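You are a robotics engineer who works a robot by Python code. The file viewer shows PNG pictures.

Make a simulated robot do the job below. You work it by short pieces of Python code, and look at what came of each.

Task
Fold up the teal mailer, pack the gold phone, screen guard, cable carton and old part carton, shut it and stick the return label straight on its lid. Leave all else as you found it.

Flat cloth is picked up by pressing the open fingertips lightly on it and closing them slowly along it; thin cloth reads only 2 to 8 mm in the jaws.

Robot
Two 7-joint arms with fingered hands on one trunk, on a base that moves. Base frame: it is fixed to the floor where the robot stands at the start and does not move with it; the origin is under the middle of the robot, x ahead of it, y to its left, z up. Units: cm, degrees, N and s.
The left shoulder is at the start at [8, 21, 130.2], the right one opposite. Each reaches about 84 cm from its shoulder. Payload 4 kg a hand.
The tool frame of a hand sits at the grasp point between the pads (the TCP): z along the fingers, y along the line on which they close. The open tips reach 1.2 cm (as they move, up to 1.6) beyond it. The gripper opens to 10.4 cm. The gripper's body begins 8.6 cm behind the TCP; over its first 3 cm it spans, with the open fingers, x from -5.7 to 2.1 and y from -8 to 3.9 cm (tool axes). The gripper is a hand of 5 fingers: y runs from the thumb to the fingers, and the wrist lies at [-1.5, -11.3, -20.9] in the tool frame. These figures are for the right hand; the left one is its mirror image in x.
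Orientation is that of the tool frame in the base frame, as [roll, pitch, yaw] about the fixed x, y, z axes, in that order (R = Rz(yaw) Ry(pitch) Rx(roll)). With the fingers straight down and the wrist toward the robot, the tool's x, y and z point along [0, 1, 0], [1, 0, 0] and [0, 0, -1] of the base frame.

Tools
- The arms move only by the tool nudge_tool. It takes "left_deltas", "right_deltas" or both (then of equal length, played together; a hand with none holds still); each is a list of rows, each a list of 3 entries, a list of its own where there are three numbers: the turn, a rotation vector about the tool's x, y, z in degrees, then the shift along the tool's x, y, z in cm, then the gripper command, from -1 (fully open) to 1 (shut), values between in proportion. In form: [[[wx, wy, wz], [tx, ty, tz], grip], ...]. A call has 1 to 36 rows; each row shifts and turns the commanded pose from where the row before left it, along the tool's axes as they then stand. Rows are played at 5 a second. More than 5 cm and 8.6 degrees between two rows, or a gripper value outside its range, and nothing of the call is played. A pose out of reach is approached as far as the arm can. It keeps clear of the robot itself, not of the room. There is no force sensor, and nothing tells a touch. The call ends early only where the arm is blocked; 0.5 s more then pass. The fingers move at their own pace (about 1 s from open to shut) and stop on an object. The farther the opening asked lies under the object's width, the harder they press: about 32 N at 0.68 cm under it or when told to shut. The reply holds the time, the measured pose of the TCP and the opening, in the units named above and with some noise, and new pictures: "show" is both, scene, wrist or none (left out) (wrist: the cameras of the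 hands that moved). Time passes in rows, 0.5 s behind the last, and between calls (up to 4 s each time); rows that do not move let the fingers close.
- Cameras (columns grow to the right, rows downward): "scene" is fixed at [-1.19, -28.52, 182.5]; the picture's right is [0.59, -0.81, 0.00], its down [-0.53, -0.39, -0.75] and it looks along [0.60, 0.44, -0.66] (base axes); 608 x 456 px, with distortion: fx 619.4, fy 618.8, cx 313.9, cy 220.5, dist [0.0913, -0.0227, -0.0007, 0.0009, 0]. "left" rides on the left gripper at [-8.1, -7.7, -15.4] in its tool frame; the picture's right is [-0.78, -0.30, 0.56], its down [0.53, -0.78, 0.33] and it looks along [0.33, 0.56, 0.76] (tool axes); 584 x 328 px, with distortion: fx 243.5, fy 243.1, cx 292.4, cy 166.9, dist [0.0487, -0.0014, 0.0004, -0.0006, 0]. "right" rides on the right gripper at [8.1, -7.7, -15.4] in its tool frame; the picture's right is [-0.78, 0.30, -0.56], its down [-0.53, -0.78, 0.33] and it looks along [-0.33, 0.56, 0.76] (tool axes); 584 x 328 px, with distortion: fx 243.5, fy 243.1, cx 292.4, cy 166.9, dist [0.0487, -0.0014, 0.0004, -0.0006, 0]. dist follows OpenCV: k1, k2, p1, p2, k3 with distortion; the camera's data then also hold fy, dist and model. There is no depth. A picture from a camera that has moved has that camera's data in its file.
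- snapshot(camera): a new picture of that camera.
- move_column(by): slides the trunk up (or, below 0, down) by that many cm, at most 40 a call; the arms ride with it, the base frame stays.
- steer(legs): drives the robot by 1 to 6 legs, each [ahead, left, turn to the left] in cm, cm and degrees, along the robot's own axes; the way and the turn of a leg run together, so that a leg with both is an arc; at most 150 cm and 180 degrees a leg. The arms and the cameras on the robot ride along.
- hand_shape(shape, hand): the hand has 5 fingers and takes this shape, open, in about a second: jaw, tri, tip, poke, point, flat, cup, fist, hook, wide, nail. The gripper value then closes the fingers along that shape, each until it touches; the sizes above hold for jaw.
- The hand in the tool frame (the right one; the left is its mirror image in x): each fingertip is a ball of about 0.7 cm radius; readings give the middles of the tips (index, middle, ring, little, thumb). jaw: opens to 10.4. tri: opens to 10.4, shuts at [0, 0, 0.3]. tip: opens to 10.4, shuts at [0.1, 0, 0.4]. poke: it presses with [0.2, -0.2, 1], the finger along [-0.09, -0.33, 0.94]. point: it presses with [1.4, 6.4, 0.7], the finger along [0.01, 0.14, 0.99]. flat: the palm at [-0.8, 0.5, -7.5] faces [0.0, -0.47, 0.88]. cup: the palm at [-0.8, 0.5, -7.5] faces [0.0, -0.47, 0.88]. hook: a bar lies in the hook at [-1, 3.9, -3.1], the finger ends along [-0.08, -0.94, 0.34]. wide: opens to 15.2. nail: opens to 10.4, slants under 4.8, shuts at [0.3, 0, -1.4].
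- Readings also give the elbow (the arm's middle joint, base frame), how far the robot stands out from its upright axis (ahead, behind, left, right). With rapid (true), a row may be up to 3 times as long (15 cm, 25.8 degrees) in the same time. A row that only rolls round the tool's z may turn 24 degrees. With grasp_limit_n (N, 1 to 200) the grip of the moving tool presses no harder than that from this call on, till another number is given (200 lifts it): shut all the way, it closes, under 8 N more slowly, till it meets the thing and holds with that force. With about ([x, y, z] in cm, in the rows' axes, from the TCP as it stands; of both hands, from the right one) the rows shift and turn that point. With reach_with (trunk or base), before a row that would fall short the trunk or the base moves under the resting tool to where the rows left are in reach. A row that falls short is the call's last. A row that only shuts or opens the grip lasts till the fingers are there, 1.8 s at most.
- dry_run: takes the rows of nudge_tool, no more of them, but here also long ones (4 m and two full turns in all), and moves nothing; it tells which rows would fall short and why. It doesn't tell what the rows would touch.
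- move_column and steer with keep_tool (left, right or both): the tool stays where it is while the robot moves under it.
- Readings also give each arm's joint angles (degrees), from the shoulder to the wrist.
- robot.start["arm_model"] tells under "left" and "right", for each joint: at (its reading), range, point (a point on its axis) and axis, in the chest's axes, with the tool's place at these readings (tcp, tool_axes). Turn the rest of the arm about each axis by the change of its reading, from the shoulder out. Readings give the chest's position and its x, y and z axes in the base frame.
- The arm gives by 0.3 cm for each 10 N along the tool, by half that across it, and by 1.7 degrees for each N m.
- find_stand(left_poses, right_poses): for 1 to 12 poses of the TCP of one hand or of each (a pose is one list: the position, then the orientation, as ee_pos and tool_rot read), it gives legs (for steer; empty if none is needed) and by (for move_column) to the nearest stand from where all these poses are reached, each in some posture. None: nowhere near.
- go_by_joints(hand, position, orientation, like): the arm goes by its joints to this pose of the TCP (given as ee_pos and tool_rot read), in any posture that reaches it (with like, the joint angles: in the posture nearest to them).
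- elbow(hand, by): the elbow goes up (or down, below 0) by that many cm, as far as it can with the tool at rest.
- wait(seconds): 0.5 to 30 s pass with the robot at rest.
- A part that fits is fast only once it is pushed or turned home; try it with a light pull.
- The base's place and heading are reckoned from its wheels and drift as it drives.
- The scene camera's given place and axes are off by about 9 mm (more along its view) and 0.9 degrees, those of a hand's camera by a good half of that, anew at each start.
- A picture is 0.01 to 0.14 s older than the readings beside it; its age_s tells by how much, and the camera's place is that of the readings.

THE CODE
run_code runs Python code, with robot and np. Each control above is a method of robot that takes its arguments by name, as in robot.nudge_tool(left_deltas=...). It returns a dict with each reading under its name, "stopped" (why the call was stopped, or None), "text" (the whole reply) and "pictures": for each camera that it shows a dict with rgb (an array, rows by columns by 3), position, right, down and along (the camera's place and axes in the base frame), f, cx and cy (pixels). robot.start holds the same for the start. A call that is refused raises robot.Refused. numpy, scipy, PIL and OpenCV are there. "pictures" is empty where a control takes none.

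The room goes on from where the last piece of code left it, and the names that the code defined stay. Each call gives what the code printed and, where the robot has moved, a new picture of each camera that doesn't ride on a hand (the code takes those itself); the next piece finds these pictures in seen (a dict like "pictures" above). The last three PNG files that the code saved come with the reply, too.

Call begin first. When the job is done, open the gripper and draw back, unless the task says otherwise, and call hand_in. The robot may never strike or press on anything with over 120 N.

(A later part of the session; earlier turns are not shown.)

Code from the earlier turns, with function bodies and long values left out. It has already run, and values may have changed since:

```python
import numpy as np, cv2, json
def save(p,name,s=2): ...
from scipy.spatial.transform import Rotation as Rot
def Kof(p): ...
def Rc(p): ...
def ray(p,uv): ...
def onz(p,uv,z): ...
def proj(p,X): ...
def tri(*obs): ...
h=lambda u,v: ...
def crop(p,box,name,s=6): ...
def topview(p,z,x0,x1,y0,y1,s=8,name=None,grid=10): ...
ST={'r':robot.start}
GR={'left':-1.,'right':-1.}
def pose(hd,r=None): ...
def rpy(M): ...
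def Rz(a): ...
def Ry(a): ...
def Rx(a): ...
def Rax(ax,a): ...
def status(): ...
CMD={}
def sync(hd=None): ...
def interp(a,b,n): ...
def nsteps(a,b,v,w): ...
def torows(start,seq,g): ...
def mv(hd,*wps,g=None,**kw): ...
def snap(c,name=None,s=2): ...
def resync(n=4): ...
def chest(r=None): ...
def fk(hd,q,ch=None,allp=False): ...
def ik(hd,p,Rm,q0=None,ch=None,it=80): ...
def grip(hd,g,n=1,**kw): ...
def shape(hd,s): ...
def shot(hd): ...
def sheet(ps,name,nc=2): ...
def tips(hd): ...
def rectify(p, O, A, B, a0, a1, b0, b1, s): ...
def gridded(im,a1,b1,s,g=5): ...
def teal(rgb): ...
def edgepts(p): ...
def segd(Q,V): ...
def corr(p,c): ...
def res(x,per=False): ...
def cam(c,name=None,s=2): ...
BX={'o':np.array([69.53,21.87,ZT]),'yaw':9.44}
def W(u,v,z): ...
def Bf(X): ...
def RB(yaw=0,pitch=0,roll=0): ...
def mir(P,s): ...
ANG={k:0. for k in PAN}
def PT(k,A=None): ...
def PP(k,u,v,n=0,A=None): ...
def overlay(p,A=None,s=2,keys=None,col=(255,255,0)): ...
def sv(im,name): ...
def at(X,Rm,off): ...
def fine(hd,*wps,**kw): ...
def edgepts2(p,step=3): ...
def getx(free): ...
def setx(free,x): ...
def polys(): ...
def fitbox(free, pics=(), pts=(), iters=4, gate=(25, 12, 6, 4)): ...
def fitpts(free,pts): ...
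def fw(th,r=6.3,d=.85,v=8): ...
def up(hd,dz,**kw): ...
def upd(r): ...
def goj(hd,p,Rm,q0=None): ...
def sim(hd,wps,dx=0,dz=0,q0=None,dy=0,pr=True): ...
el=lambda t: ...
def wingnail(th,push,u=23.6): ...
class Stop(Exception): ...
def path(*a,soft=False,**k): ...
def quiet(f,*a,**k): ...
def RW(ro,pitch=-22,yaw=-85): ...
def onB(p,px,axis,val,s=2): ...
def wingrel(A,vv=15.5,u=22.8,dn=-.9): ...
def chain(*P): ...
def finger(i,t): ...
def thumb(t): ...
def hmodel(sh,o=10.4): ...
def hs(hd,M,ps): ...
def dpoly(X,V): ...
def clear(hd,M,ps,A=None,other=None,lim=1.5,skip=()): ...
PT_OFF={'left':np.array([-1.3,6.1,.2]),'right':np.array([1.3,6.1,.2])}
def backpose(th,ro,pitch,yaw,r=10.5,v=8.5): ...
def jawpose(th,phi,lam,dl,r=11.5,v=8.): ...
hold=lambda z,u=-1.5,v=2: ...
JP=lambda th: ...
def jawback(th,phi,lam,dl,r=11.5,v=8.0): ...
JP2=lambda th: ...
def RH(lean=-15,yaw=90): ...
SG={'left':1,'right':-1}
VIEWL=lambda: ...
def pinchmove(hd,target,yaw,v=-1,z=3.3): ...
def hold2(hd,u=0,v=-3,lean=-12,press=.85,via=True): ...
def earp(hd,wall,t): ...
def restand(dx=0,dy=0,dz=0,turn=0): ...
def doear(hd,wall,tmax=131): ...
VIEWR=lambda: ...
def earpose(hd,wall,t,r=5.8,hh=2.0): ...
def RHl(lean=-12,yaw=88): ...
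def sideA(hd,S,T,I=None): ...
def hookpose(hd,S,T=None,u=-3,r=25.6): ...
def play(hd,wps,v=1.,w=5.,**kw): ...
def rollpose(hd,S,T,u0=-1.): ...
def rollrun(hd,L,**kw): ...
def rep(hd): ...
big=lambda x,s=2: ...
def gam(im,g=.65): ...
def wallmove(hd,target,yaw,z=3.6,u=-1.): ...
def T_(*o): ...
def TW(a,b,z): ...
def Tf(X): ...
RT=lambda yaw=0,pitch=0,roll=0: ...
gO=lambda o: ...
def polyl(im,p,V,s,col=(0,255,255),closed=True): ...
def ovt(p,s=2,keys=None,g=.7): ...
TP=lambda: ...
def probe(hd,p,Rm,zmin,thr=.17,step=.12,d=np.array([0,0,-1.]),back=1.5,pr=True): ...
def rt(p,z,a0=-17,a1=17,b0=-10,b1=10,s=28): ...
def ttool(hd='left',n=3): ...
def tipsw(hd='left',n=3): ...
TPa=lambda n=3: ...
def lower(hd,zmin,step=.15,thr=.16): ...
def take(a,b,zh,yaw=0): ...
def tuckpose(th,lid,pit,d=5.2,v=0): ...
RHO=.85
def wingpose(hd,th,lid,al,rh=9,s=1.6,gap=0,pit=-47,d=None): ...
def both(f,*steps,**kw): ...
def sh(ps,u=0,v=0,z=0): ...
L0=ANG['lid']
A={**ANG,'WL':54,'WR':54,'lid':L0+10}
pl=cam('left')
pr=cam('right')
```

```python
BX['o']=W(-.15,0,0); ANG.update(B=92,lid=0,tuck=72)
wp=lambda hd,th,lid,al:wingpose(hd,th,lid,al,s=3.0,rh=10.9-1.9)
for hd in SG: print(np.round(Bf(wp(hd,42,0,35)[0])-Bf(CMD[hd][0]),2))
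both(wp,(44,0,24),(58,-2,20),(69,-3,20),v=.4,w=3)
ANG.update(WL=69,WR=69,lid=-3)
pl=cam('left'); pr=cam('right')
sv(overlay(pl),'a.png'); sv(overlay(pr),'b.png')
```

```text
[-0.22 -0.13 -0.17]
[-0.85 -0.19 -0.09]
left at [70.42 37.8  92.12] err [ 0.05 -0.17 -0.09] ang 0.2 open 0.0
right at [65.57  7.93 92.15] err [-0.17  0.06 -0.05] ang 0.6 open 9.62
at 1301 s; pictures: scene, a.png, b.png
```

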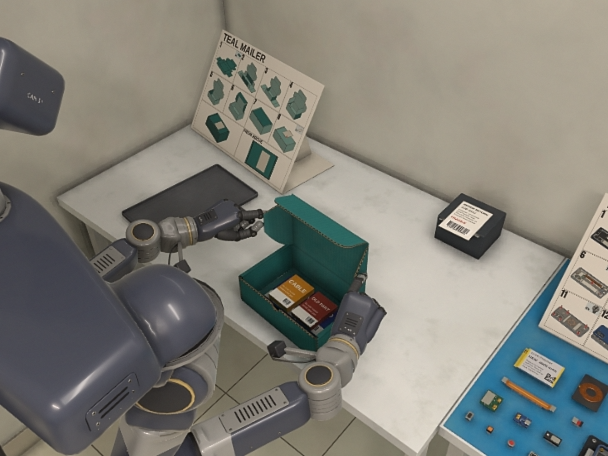

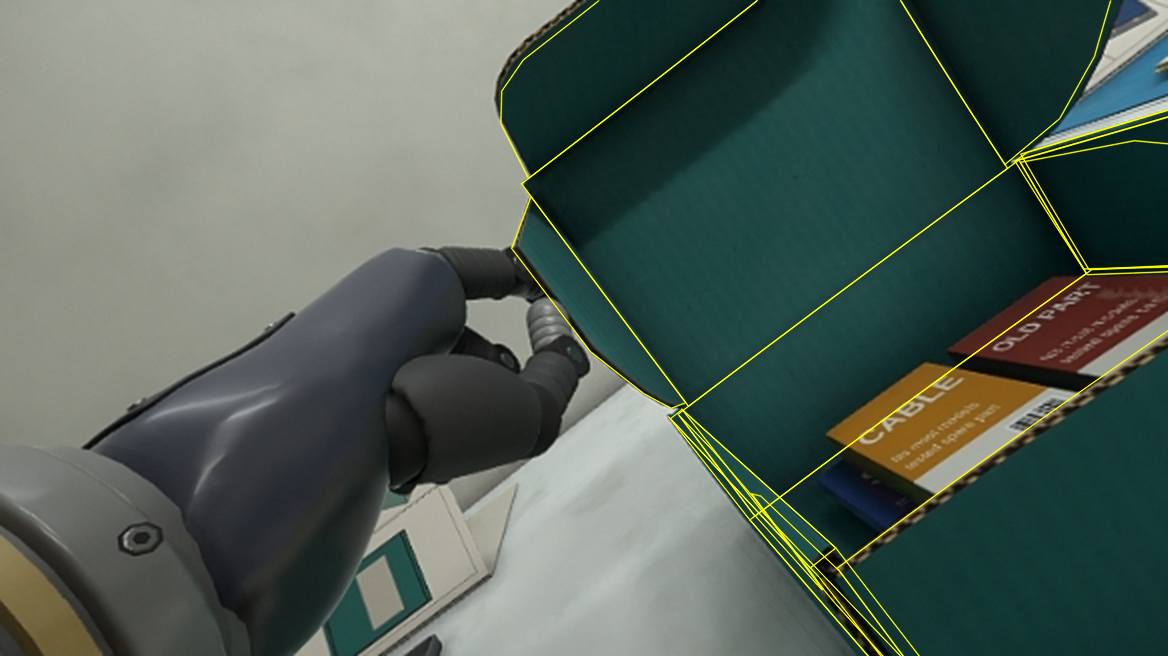

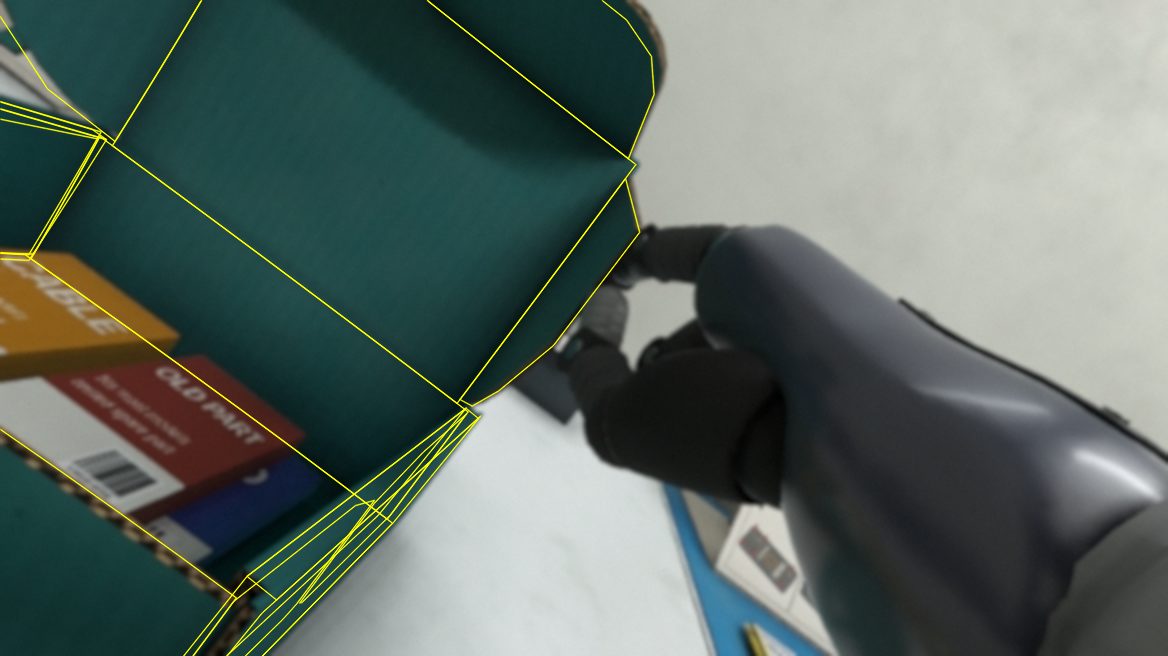

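```python
both(wp,(80,-2,28),(90,-1,36),(98,0,42),v=.4,w=3)
ANG.update(WL=98,WR=98,lid=0); resync(2)
pl=cam('left'); pr=cam('right')
fitbox(['x','y','yaw','WL','WR','lid','tuck'],[pl,pr])
sv(gam(overlay(pl),.7),'a.png'); sv(gam(overlay(pr),.7),'b.png')
for hd in SG: print(np.round(Bf(tipsw(hd,2))[[0,4]],2))
```

```text
left at [70.43 37.24 91.74] err [-0.01 -0.09 -0.23] ang 0.2 open 0.0
right at [65.89  8.5  92.  ] err [-0.12  0.02  0.04] ang 0.4 open 0.02
{'x': 67.06, 'y': 23.08, 'yaw': -9.0, 'WL': 110.97, 'WR': 63.11, 'lid': 2.21, 'tuck': 68.49} n [84, 100] med 0.37 pts []
[[ 3.35 10.52 16.35]
 [ 0.   13.03 15.7 ]]
[[  3.31 -10.66  16.4 ]
 [ -0.01 -13.1   16.09]]
at 1306 s; pictures: scene, a.png, b.png
```

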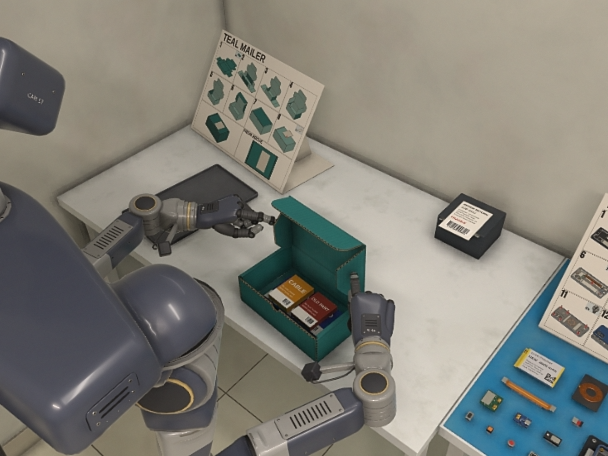

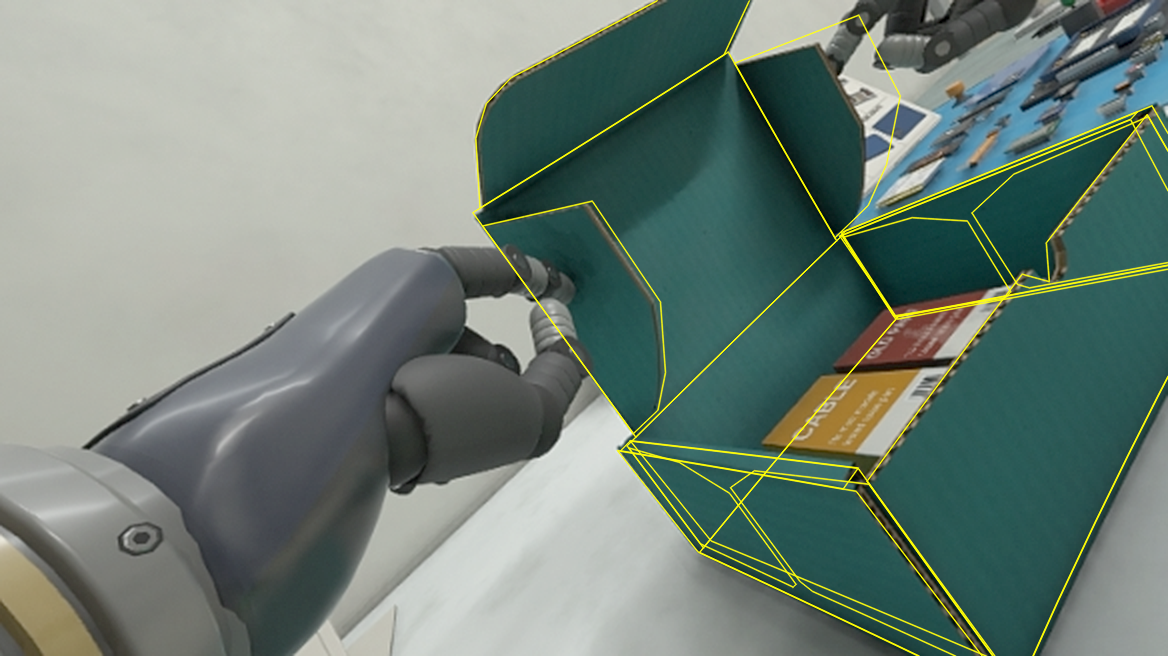

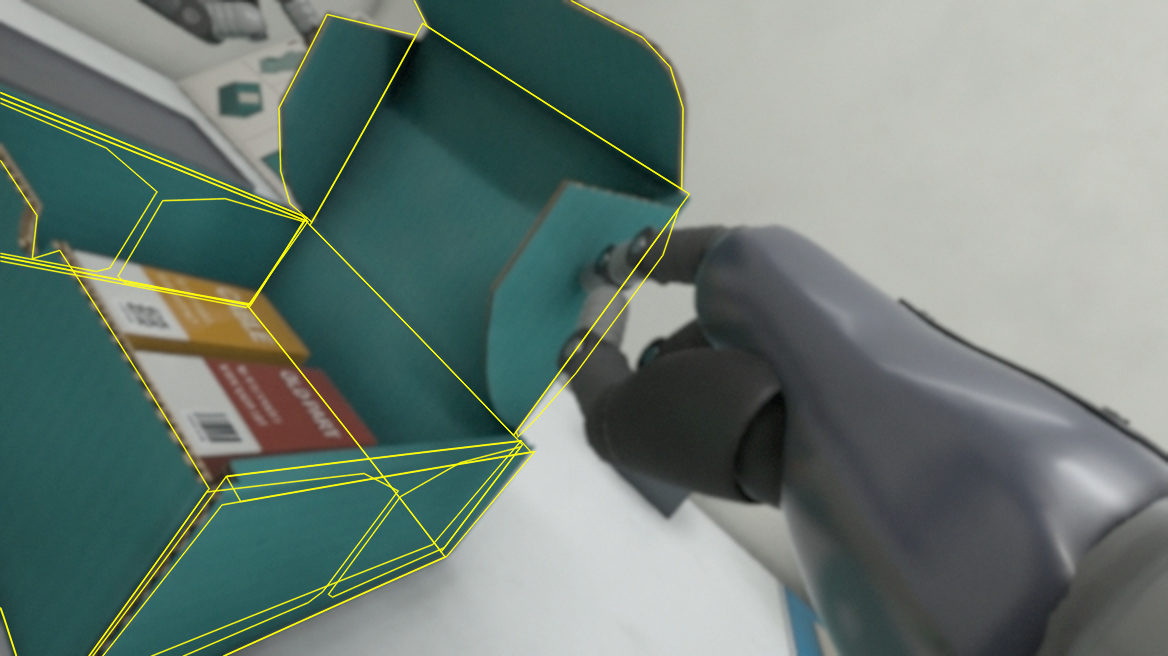

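```python
ANG['WR']=108
fitbox(['x','y','yaw','WL','WR','lid','tuck'],[pl,pr],gate=(5,4,3))
def lidrot(X,da):
    H=PP('lid',14.75,0); ax=Rz(BX['yaw'])@np.array([0,-1.,0])
    return H+Rot.from_rotvec(ax*np.radians(da)).apply(np.array(X)-H)
T0={hd:CMD[hd][0]+CMD[hd][1]@PT_OFF[hd] for hd in SG}; LID0=ANG['lid']
def swing(hd,da,al,out=0): return sh(at(lidrot(T0[hd],da),RB(-SG[hd]*al,-47),PT_OFF[hd]),0,SG[hd]*out)
print([np.round(Bf(lidrot(T0['left'],a)),1) for a in (0,25,50)])
both(swing,(8,43,.1),(16,44,.15),(25,45,.15),v=.4,w=3)
ANG['lid']=LID0+25
pl=cam('left'); pr=cam('right')
sv(gam(overlay(pl),.7),'a.png'); sv(gam(overlay(pr),.7),'b.png')
```

```text
{'x': 67.13, 'y': 23.03, 'yaw': -8.51, 'WL': 110.99, 'WR': 108.0, 'lid': 2.35, 'tuck': 68.24} n [77, 102] med 0.37 pts []
[array([ 3.4, 10.6, 16.2]), array([ 0.1, 10.6, 13.9]), array([-1.9, 10.6, 10.3])]
left at [67.35 37.93 89.53] err [0.03 0.05 0.12] ang 0.6 open 9.6
right at [62.62  8.8  89.43] err [-0.2   0.04 -0.04] ang 0.6 open 0.01
at 1309 s; pictures: scene, a.png, b.png
```

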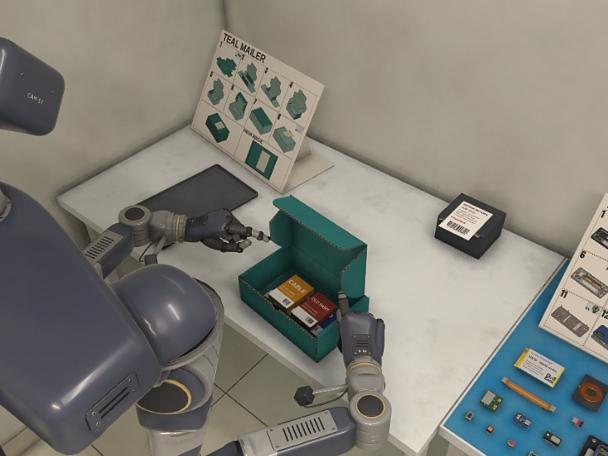

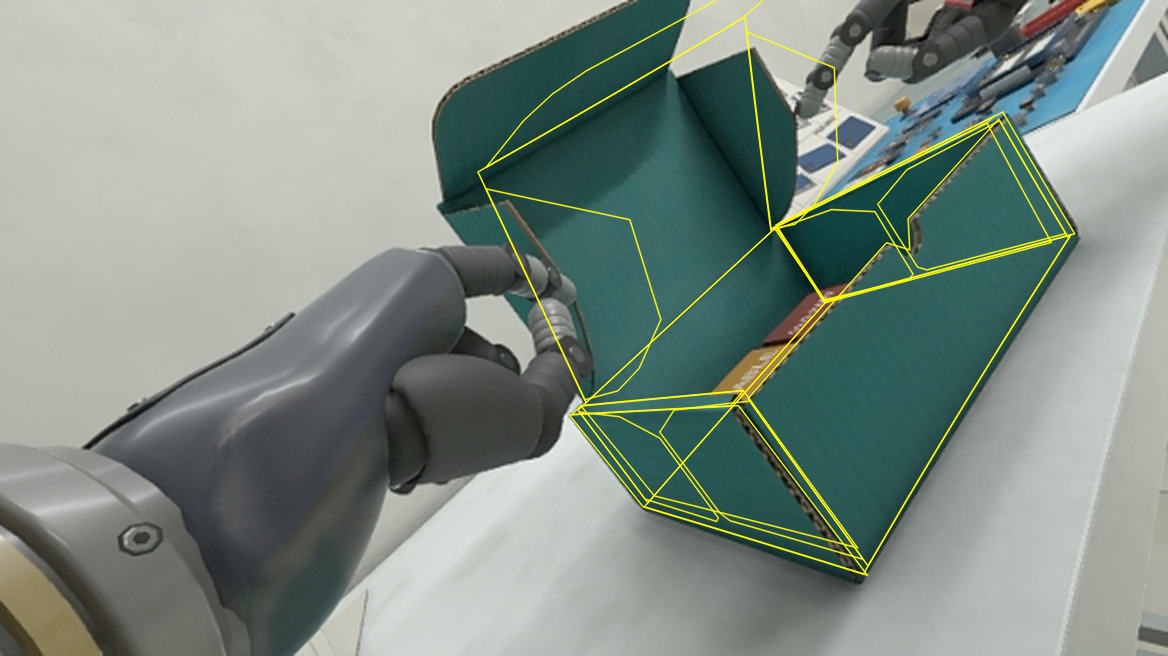

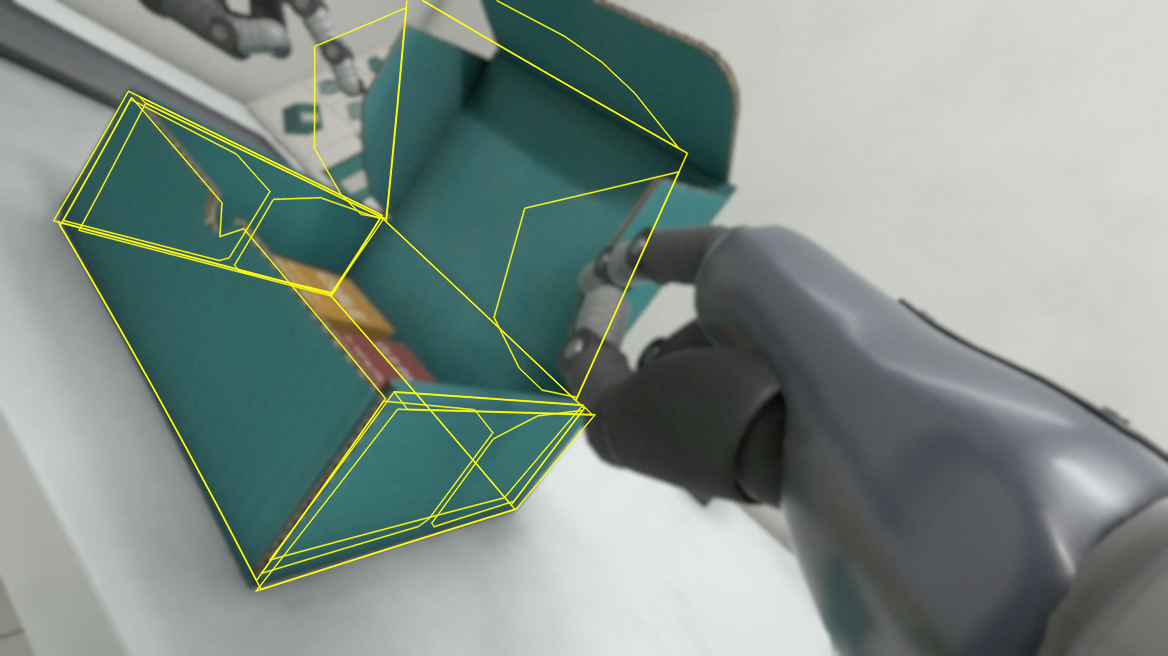

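```python
ANG.update(lid=-3,WL=95,WR=95)
fitbox(['x','y','yaw','lid','tuck','B'],[pl,pr])
fitbox(['x','y','yaw','WL','WR','lid','tuck','B'],[pl,pr],gate=(4,3))
sv(gam(overlay(pl),.7),'a.png'); sv(gam(overlay(pr),.7),'b.png')
for hd in SG: print(np.round(Bf(tipsw(hd,2))[[0,4]],2))
```

```text
{'x': 66.94, 'y': 23.12, 'yaw': -9.81, 'lid': 2.98, 'tuck': 69.14, 'B': 89.68} n [136, 171] med 0.46 pts []
{'x': 66.94, 'y': 23.12, 'yaw': -9.84, 'WL': 93.6, 'WR': 94.22, 'lid': 4.69, 'tuck': 68.43, 'B': 88.5} n [135, 166] med 0.46 pts []
[[ 0.07 10.71 14.08]
 [-3.22 13.29 13.46]]
[[  0.19 -10.82  13.93]
 [ -2.9  -13.49  13.59]]
at 1311 s; pictures: scene, a.png, b.png
```

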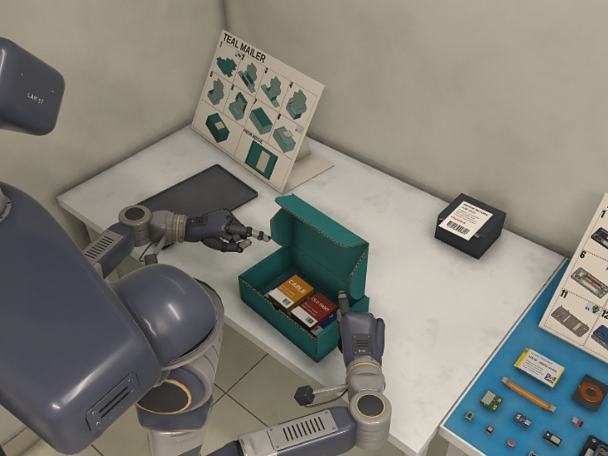

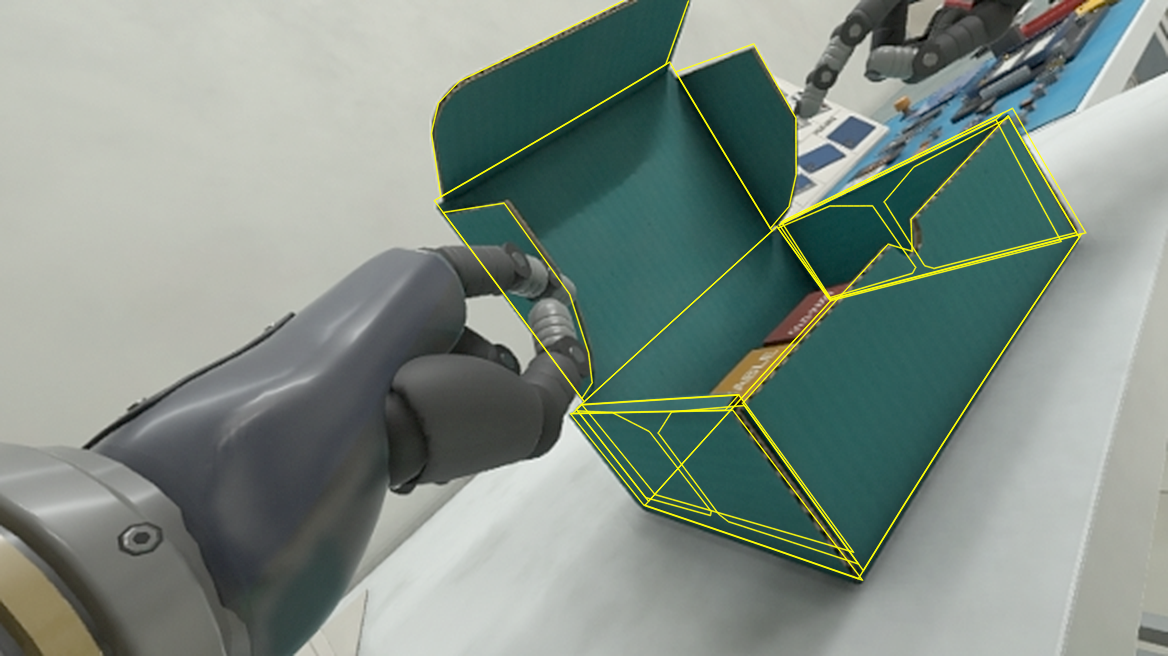

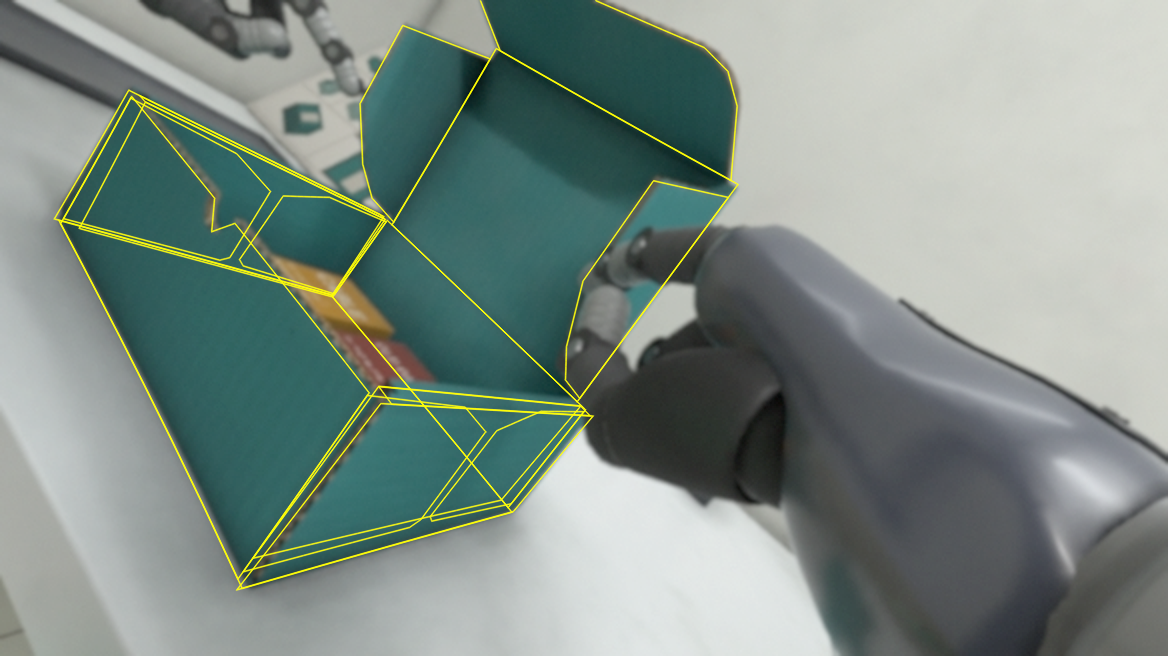

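```python
resync(1)
path(L=[sh(CMD['left'],0,3.5,0.5),sh(CMD['left'],-2,7,3)],R=[sh(CMD['right'],0,-3.5,.5),sh(CMD['right'],-2,-7,3)],v=.6); resync(2)
ANG.update(WL=76,WR=74)
pl=cam('left'); pr=cam('right')
fitbox(['x','y','yaw','WL','WR','lid','tuck','B'],[pl,pr])
sv(gam(overlay(pl),.7),'a.png'); sv(gam(overlay(pr),.7),'b.png')
```

```text
left at [66.86 45.21 92.43] err [ 0.26  0.04 -0.1 ] ang 0.1 open 9.64
right at [59.43  2.27 92.39] err [-0.05  0.01 -0.06] ang 0.1 open 0.0
{'x': 67.07, 'y': 23.07, 'yaw': -9.78, 'WL': 81.46, 'WR': 78.59, 'lid': -0.32, 'tuck': 67.9, 'B': 90.68} n [163, 211] med 0.29 pts []
at 1316 s; pictures: scene, a.png, b.png
```

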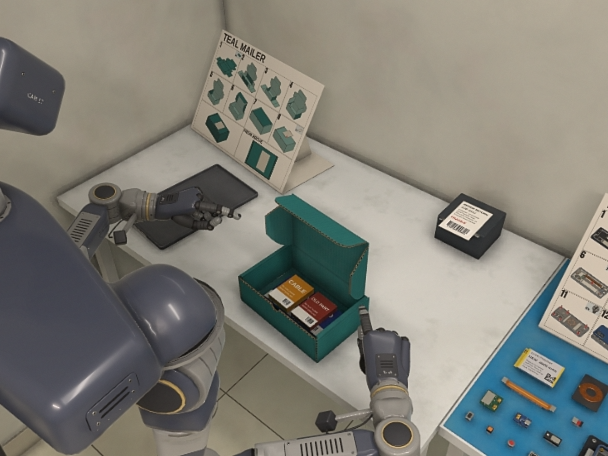

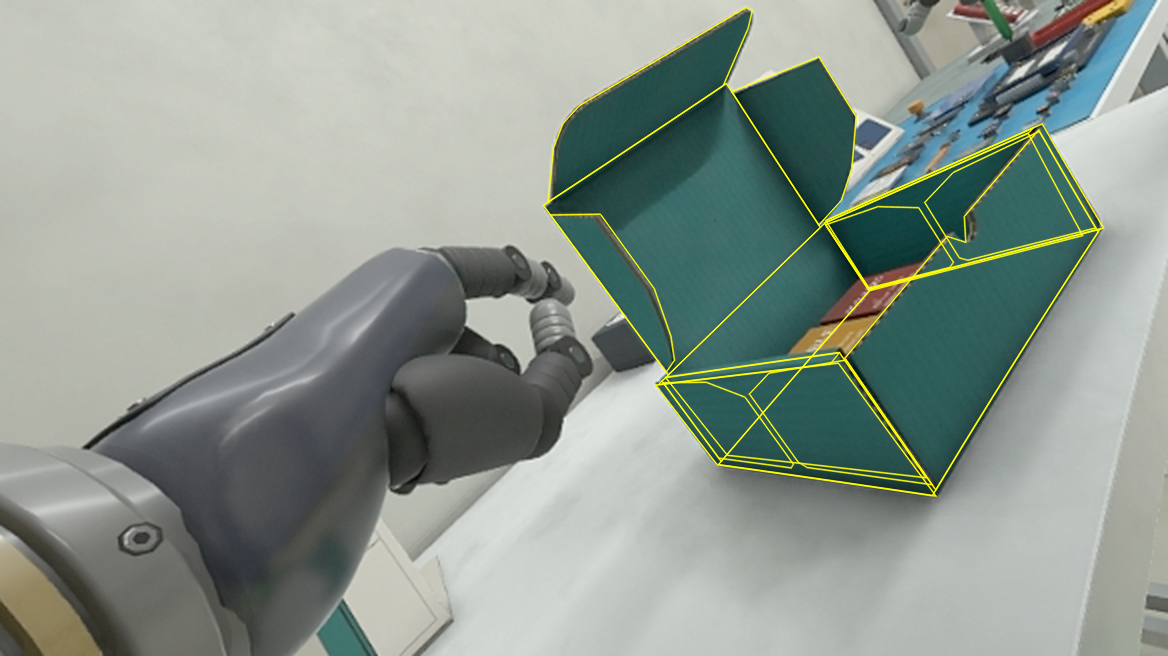

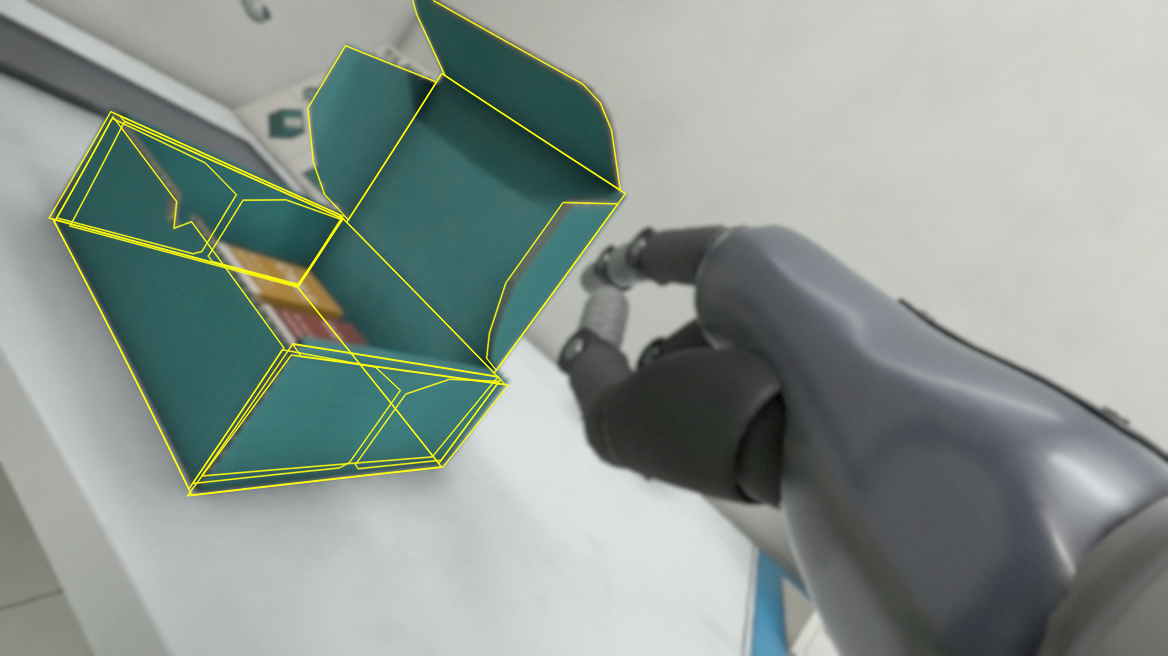

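```python
def frame(y,z):
    y=np.array(y,float); y/=np.linalg.norm(y); z=np.array(z,float); z-=y*(z@y); z/=np.linalg.norm(z)
    return Rz(BX['yaw'])@np.c_[np.cross(y,z),y,z]
OC=6.0
def corner(hd,lam,th=70,vth=11.1,phi=55,gap=0,s=2.0):
    sg=SG[hd]; A={**ANG,'lid':lam+90-ANG['B'],'tuck':th}
    y=np.array([0,-.45*sg,.89]); y/=np.linalg.norm(y); ph=np.radians(phi)
    Rm=frame(y,np.cos(ph)*np.array([1,0,0])+np.sin(ph)*np.array([0,-.89*sg,-.45]))
    sp=OC+1.42
    X=PP('tuck',29.4+s,sg*(vth-sp*abs(y[1])),-(RHO+gap),A)
    return at(X,Rm,[-.1*sg,sp/2,.3])
Mc=hmodel('tip',OC)
for hd in SG:
    oth='right' if hd=='left' else 'left'
    for lam,vth in ((0,11.5),(12,11.3),(24,11.1),(33,11.1),(42,11.1)):
        ps=corner(hd,lam,vth=vth); A={'lid':lam+90-ANG['B'],'tuck':70,'WL':95,'WR':95}
        tb=ps[0]+ps[1]@[0,-(OC+1.42)/2,.25]; Rl,tl=PT('lid',{**ANG,**A}); loc=(Bf(tb)-tl)@Rl
        print(lam,np.round(Bf(tb),1),'r,d',np.round([loc[0]-14.75,loc[2]],1),clear(hd,Mc,ps,A,other=(Mc,corner(oth,lam,vth=vth)),lim=1.5))
    sim(hd,[corner(hd,l) for l in (0,24,42)],dx=-1,dy=.7)
```

```text
0 [ 5.7 11.6 17.1] r,d [9.6 1.5] {'lid': (1.0, (0, -4, 0)), 'tuck': (0.0, (0, 4, 0)), 'WL': (0.4, (0, -4, 0))}
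12 [ 2.4 11.4 16.4] r,d [9.7 2.9] {'lid': (1.3, (0, 4, 0)), 'tuck': (0.0, (0, 4, 0)), 'WL': (0.3, (0, -4, 0))}
24 [-0.7 11.2 15.1] r,d [10.1  4.2] {'lid': (1.3, (0, 4, 0)), 'tuck': (0.0, (0, 4, 0)), 'WL': (0.2, (0, -4, 0))}
33 [-2.8 11.2 13.6] r,d [10.6  5.1] {'lid': (1.3, (0, 4, 0)), 'tuck': (0.0, (0, 4, 0)), 'WL': (0.3, (0, -4, 0))}
42 [-4.7 11.2 11.9] r,d [11.2  6. ] {'lid': (1.3, (0, 4, 0)), 'tuck': (0.0, (0, 4, 0)), 'WL': (0.4, (0, -4, 0))}
[   3.   36.    1.   50.  105.  -77. -114.] 0.0 [37. 52. 99.]
[   5.   23.    1.   65.  104.  -79. -112.] 0.0 [31. 52. 96.]
[   7.   15.    1.   68.  105.  -82. -115.] 0.0 [27. 52. 95.]
0 [  5.7 -11.6  17.1] r,d [9.6 1.5] {'lid': (1.0, (0, -4, 0)), 'tuck': (0.0, (0, 4, 0)), 'WR': (0.4, (0, -4, 0))}
12 [  2.4 -11.4  16.4] r,d [9.7 2.9] {'lid': (1.3, (0, 4, 0)), 'tuck': (0.0, (0, 4, 0)), 'WR': (0.3, (0, -4, 0))}
24 [ -0.7 -11.2  15.1] r,d [10.1  4.2] {'lid': (1.3, (0, 4, 0)), 'tuck': (0.0, (0, 4, 0)), 'WR': (0.2, (0, -4, 0))}
33 [ -2.8 -11.2  13.6] r,d [10.6  5.1] {'lid': (1.3, (0, 4, 0)), 'tuck': (0.0, (0, 4, 0)), 'WR': (0.3, (0, -4, 0))}
42 [ -4.7 -11.2  11.9] r,d [11.2  6. ] {'lid': (1.3, (0, 4, 0)), 'tuck': (0.0, (0, 4, 0)), 'WR': (0.4, (0, -4, 0))}
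[  16.   21.   11.   70.  101.  -79. -108.] 0.0 [30.  7. 96.]
[  16.    9.   12.   81.  103.  -81. -109.] 0.0 [24.  9. 95.]
[  17.    1.   13.   82.  105.  -83. -114.] 0.0 [20. 10. 95.]
at 1316 s; pictures: none, as the robot has not moved
```

```python
path(L=[sh(CMD['left'],0,4,3)],R=[sh(CMD['right'],0,-4,3)],v=2)
shape('left','tip'); shape('right','tip')
grip('left',gO(OC),1,grasp_limit_n=32); grip('right',gO(OC),1,grasp_limit_n=32)
wa={hd:[sh(corner(hd,0,68,11.5),0,SG[hd]*9,2.5),sh(corner(hd,0,68,11.5),0,SG[hd]*2,1.5)] for hd in SG}
print(path(L=wa['left'],R=wa['right'],dry=True))
path(L=wa['left'],R=wa['right'],v=2); resync(3); status()
for hd in SG: print(np.round(ttool(hd,2)[[0,4]],2))
pl=cam('left'); pr=cam('right')
sv(gam(overlay(pl),.7),'a.png'); sv(gam(overlay(pr),.7),'b.png')
```

```text
left at [67.33 49.05 95.54] err [-0.22 -0.08  0.14] ang 0.4 open 9.64
right at [58.81 -1.72 95.25] err [ 0.05 -0.08 -0.11] ang 0.0 open 0.0
every row is in reach
left fingertips at the last pose, as now bent (base frame): [[74.2, 32.0, 105.5], [73.1, 38.3, 103.9], [74.2, 39.7, 104.4], [75.0, 40.8, 104.8], [74.8, 35.4, 98.8]]
right fingertips at the last pose, as now bent (base frame): [[71.1, 12.1, 105.3], [67.9, 6.6, 103.8], [68.5, 4.9, 104.2], [68.8, 3.7, 104.7], [70.5, 8.8, 98.8]]
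left at [ 74.43  34.01 102.27] err [-0.25 -0.02  0.16] ang 0.9 open 6.13
right at [ 70.66  10.37 102.27] err [0.09 0.18 0.16] ang 0.4 open 5.98
left [74.44, 34.02, 102.29] [111.9, -15.2, 21.8] tip open 6.13 q [7.7, 34.9, 0.2, 55.0, 105.0, -80.8, -109.5] elb [35.94, 52.48, 99.21]
right [70.67, 10.37, 102.27] [112.5, 15.2, 138.5] tip open 5.98 q [43.0, 21.1, -22.0, 75.8, 111.5, -73.2, -105.4] elb [26.92, 1.76, 96.13]
base [12.26, 29.37, 0.1] chest [15.16, 29.44, 124.96] t 1327.0
[[ 0.05  3.74  0.41]
 [-0.08 -3.88  0.3 ]]
[[ 0.01  3.68  0.34]
 [-0.02 -3.81  0.28]]
at 1329 s; pictures: scene, a.png, b.png
```

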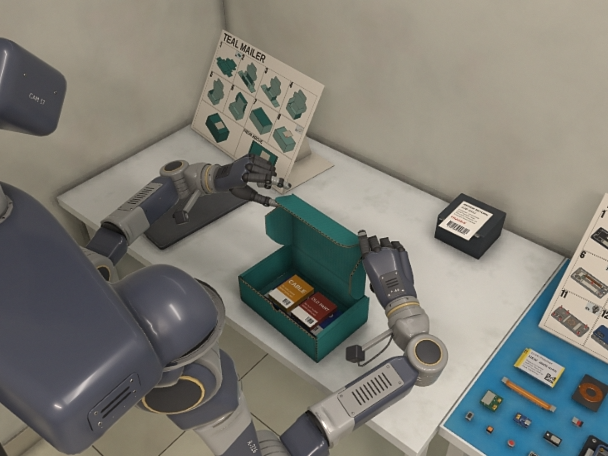

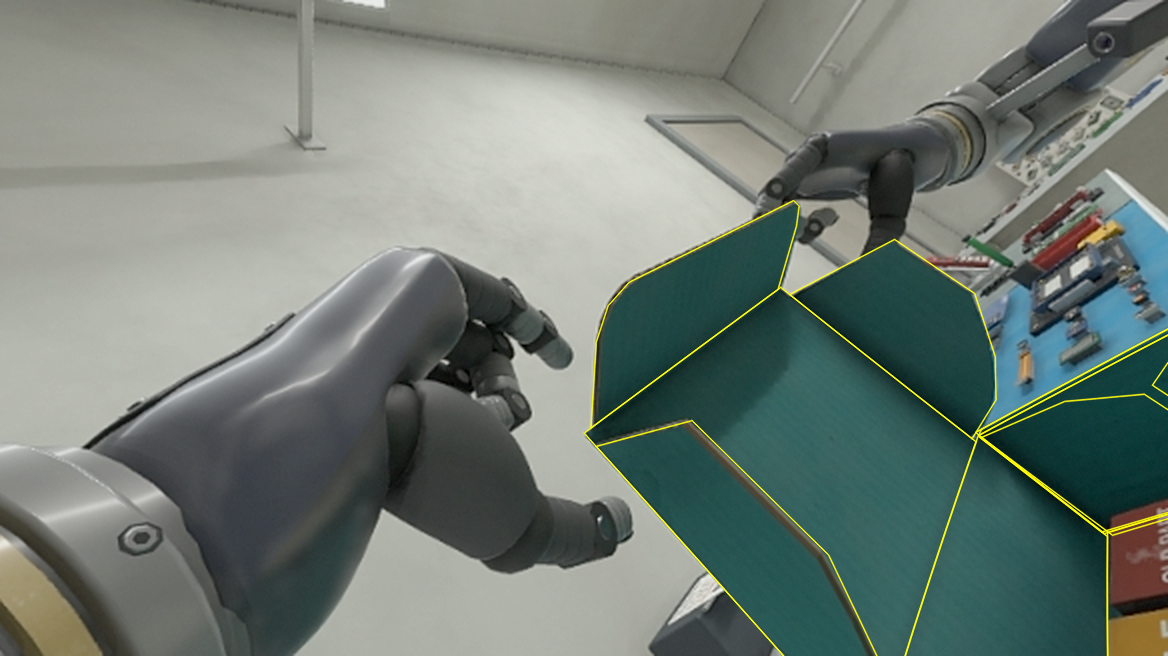

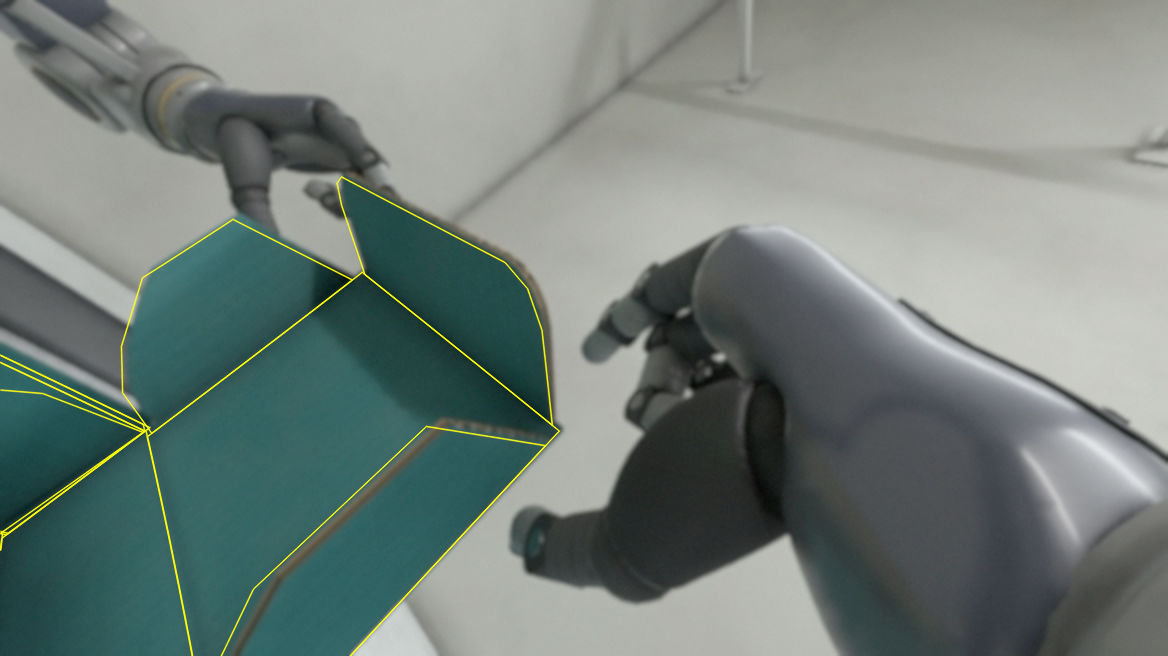

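```python
path(L=[sh(corner('left',0,68,11.6),0,0,.6)],R=[sh(corner('right',0,68,11.6),0,0,.6)],v=.6)
both(corner,(0,68,11.55),(6,70,11.45),(12,72,11.3),(18,73,11.15),v=.4)
ANG.update(WL=96,WR=96,tuck=73,lid=18+90-ANG['B']); upd(robot.wait(seconds=.5))
pl=cam('left'); pr=cam('right')
sv(gam(overlay(pl),.7),'a.png'); sv(gam(overlay(pr),.7),'b.png')
for hd in SG: print(np.round(Bf(tipsw(hd,2))[[0,4]],2))
```

```text
left at [ 74.3   32.38 101.23] err [-0.05  0.22  0.02] ang 0.2 open 6.13
right at [ 70.79  12.03 101.15] err [-0.1  -0.03 -0.06] ang 0.2 open 5.98
left at [69.29 32.5  99.29] err [-0.05 -0.07  0.12] ang 0.4 open 5.87
right at [66.05 13.24 99.06] err [ 0.02 -0.12 -0.11] ang 0.2 open 6.15
[[ 0.77  7.72 22.35]
 [ 0.59 11.22 15.56]]
[[  0.67  -8.14  21.78]
 [  0.74 -10.73  16.53]]
at 1338 s; pictures: scene, a.png, b.png
```

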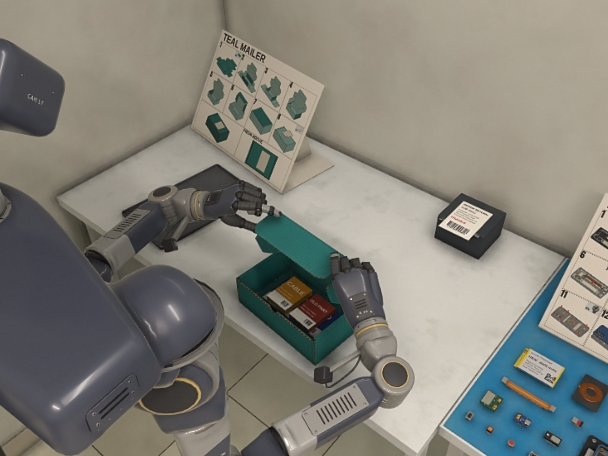

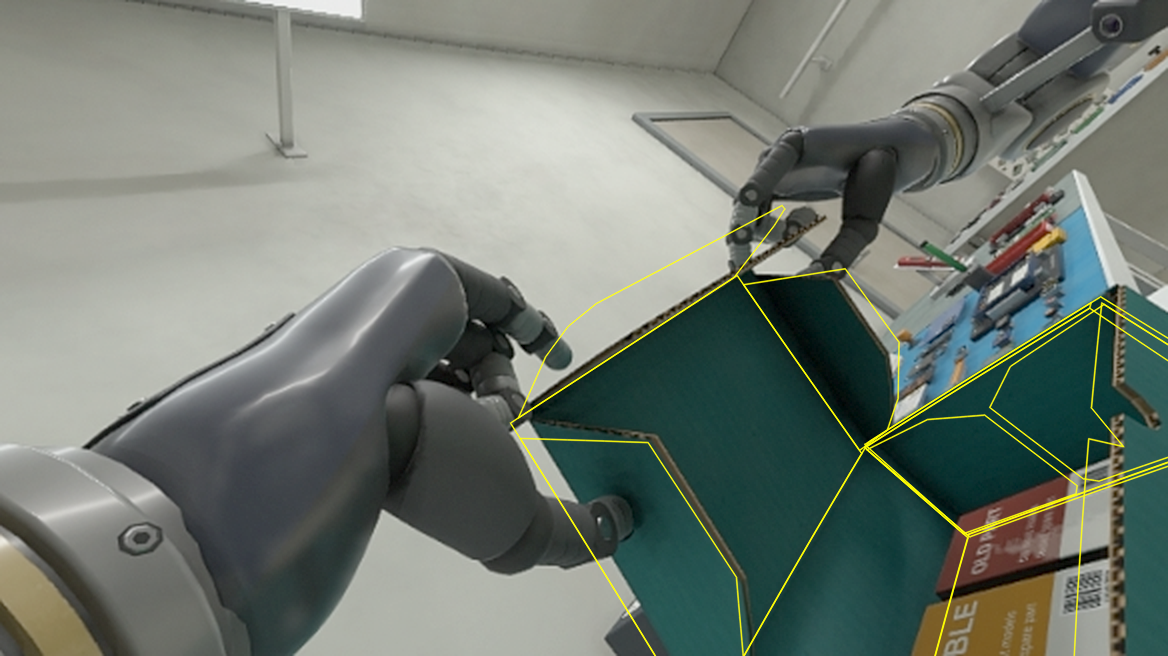

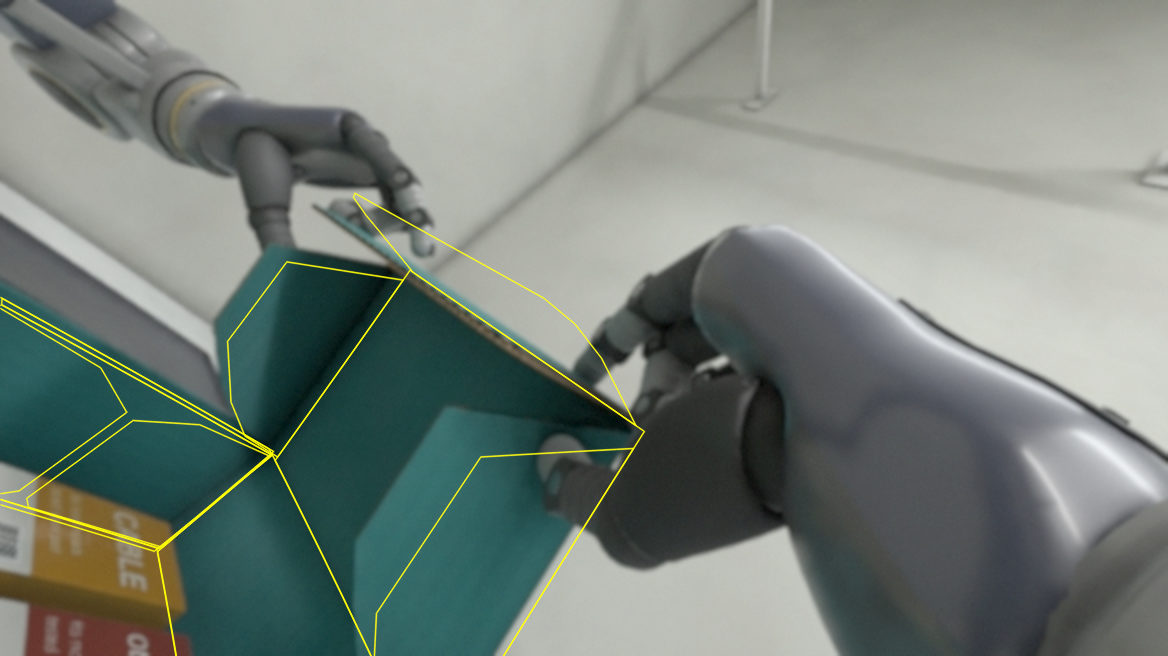

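```python
ANG.update(WL=98,WR=106,tuck=92); BX['o']=W(-.5,0,0)
fitbox(['x','y','yaw','WL','WR','lid','tuck'],[pl,pr])
sv(gam(overlay(pl),.7),'a.png'); sv(gam(overlay(pr),.7),'b.png')
upd(robot.wait(seconds=1))
for hd in SG: print(np.round(Bf(tipsw(hd,2))[[0,4]],2),ST['r'][hd+'_opening'],GR[hd])
```

```text
{'x': 65.86, 'y': 23.07, 'yaw': -9.73, 'WL': 92.39, 'WR': 110.67, 'lid': 16.45, 'tuck': 90.48} n [29, 60] med 0.31 pts []
[[ 2.1   7.87 22.44]
 [ 1.84 11.36 15.74]] 5.99 -0.15384615384615374
[[  1.87  -7.95  21.78]
 [  1.93 -10.52  16.53]] 4.36 -0.15384615384615374
at 1341 s; pictures: scene, a.png, b.png
```

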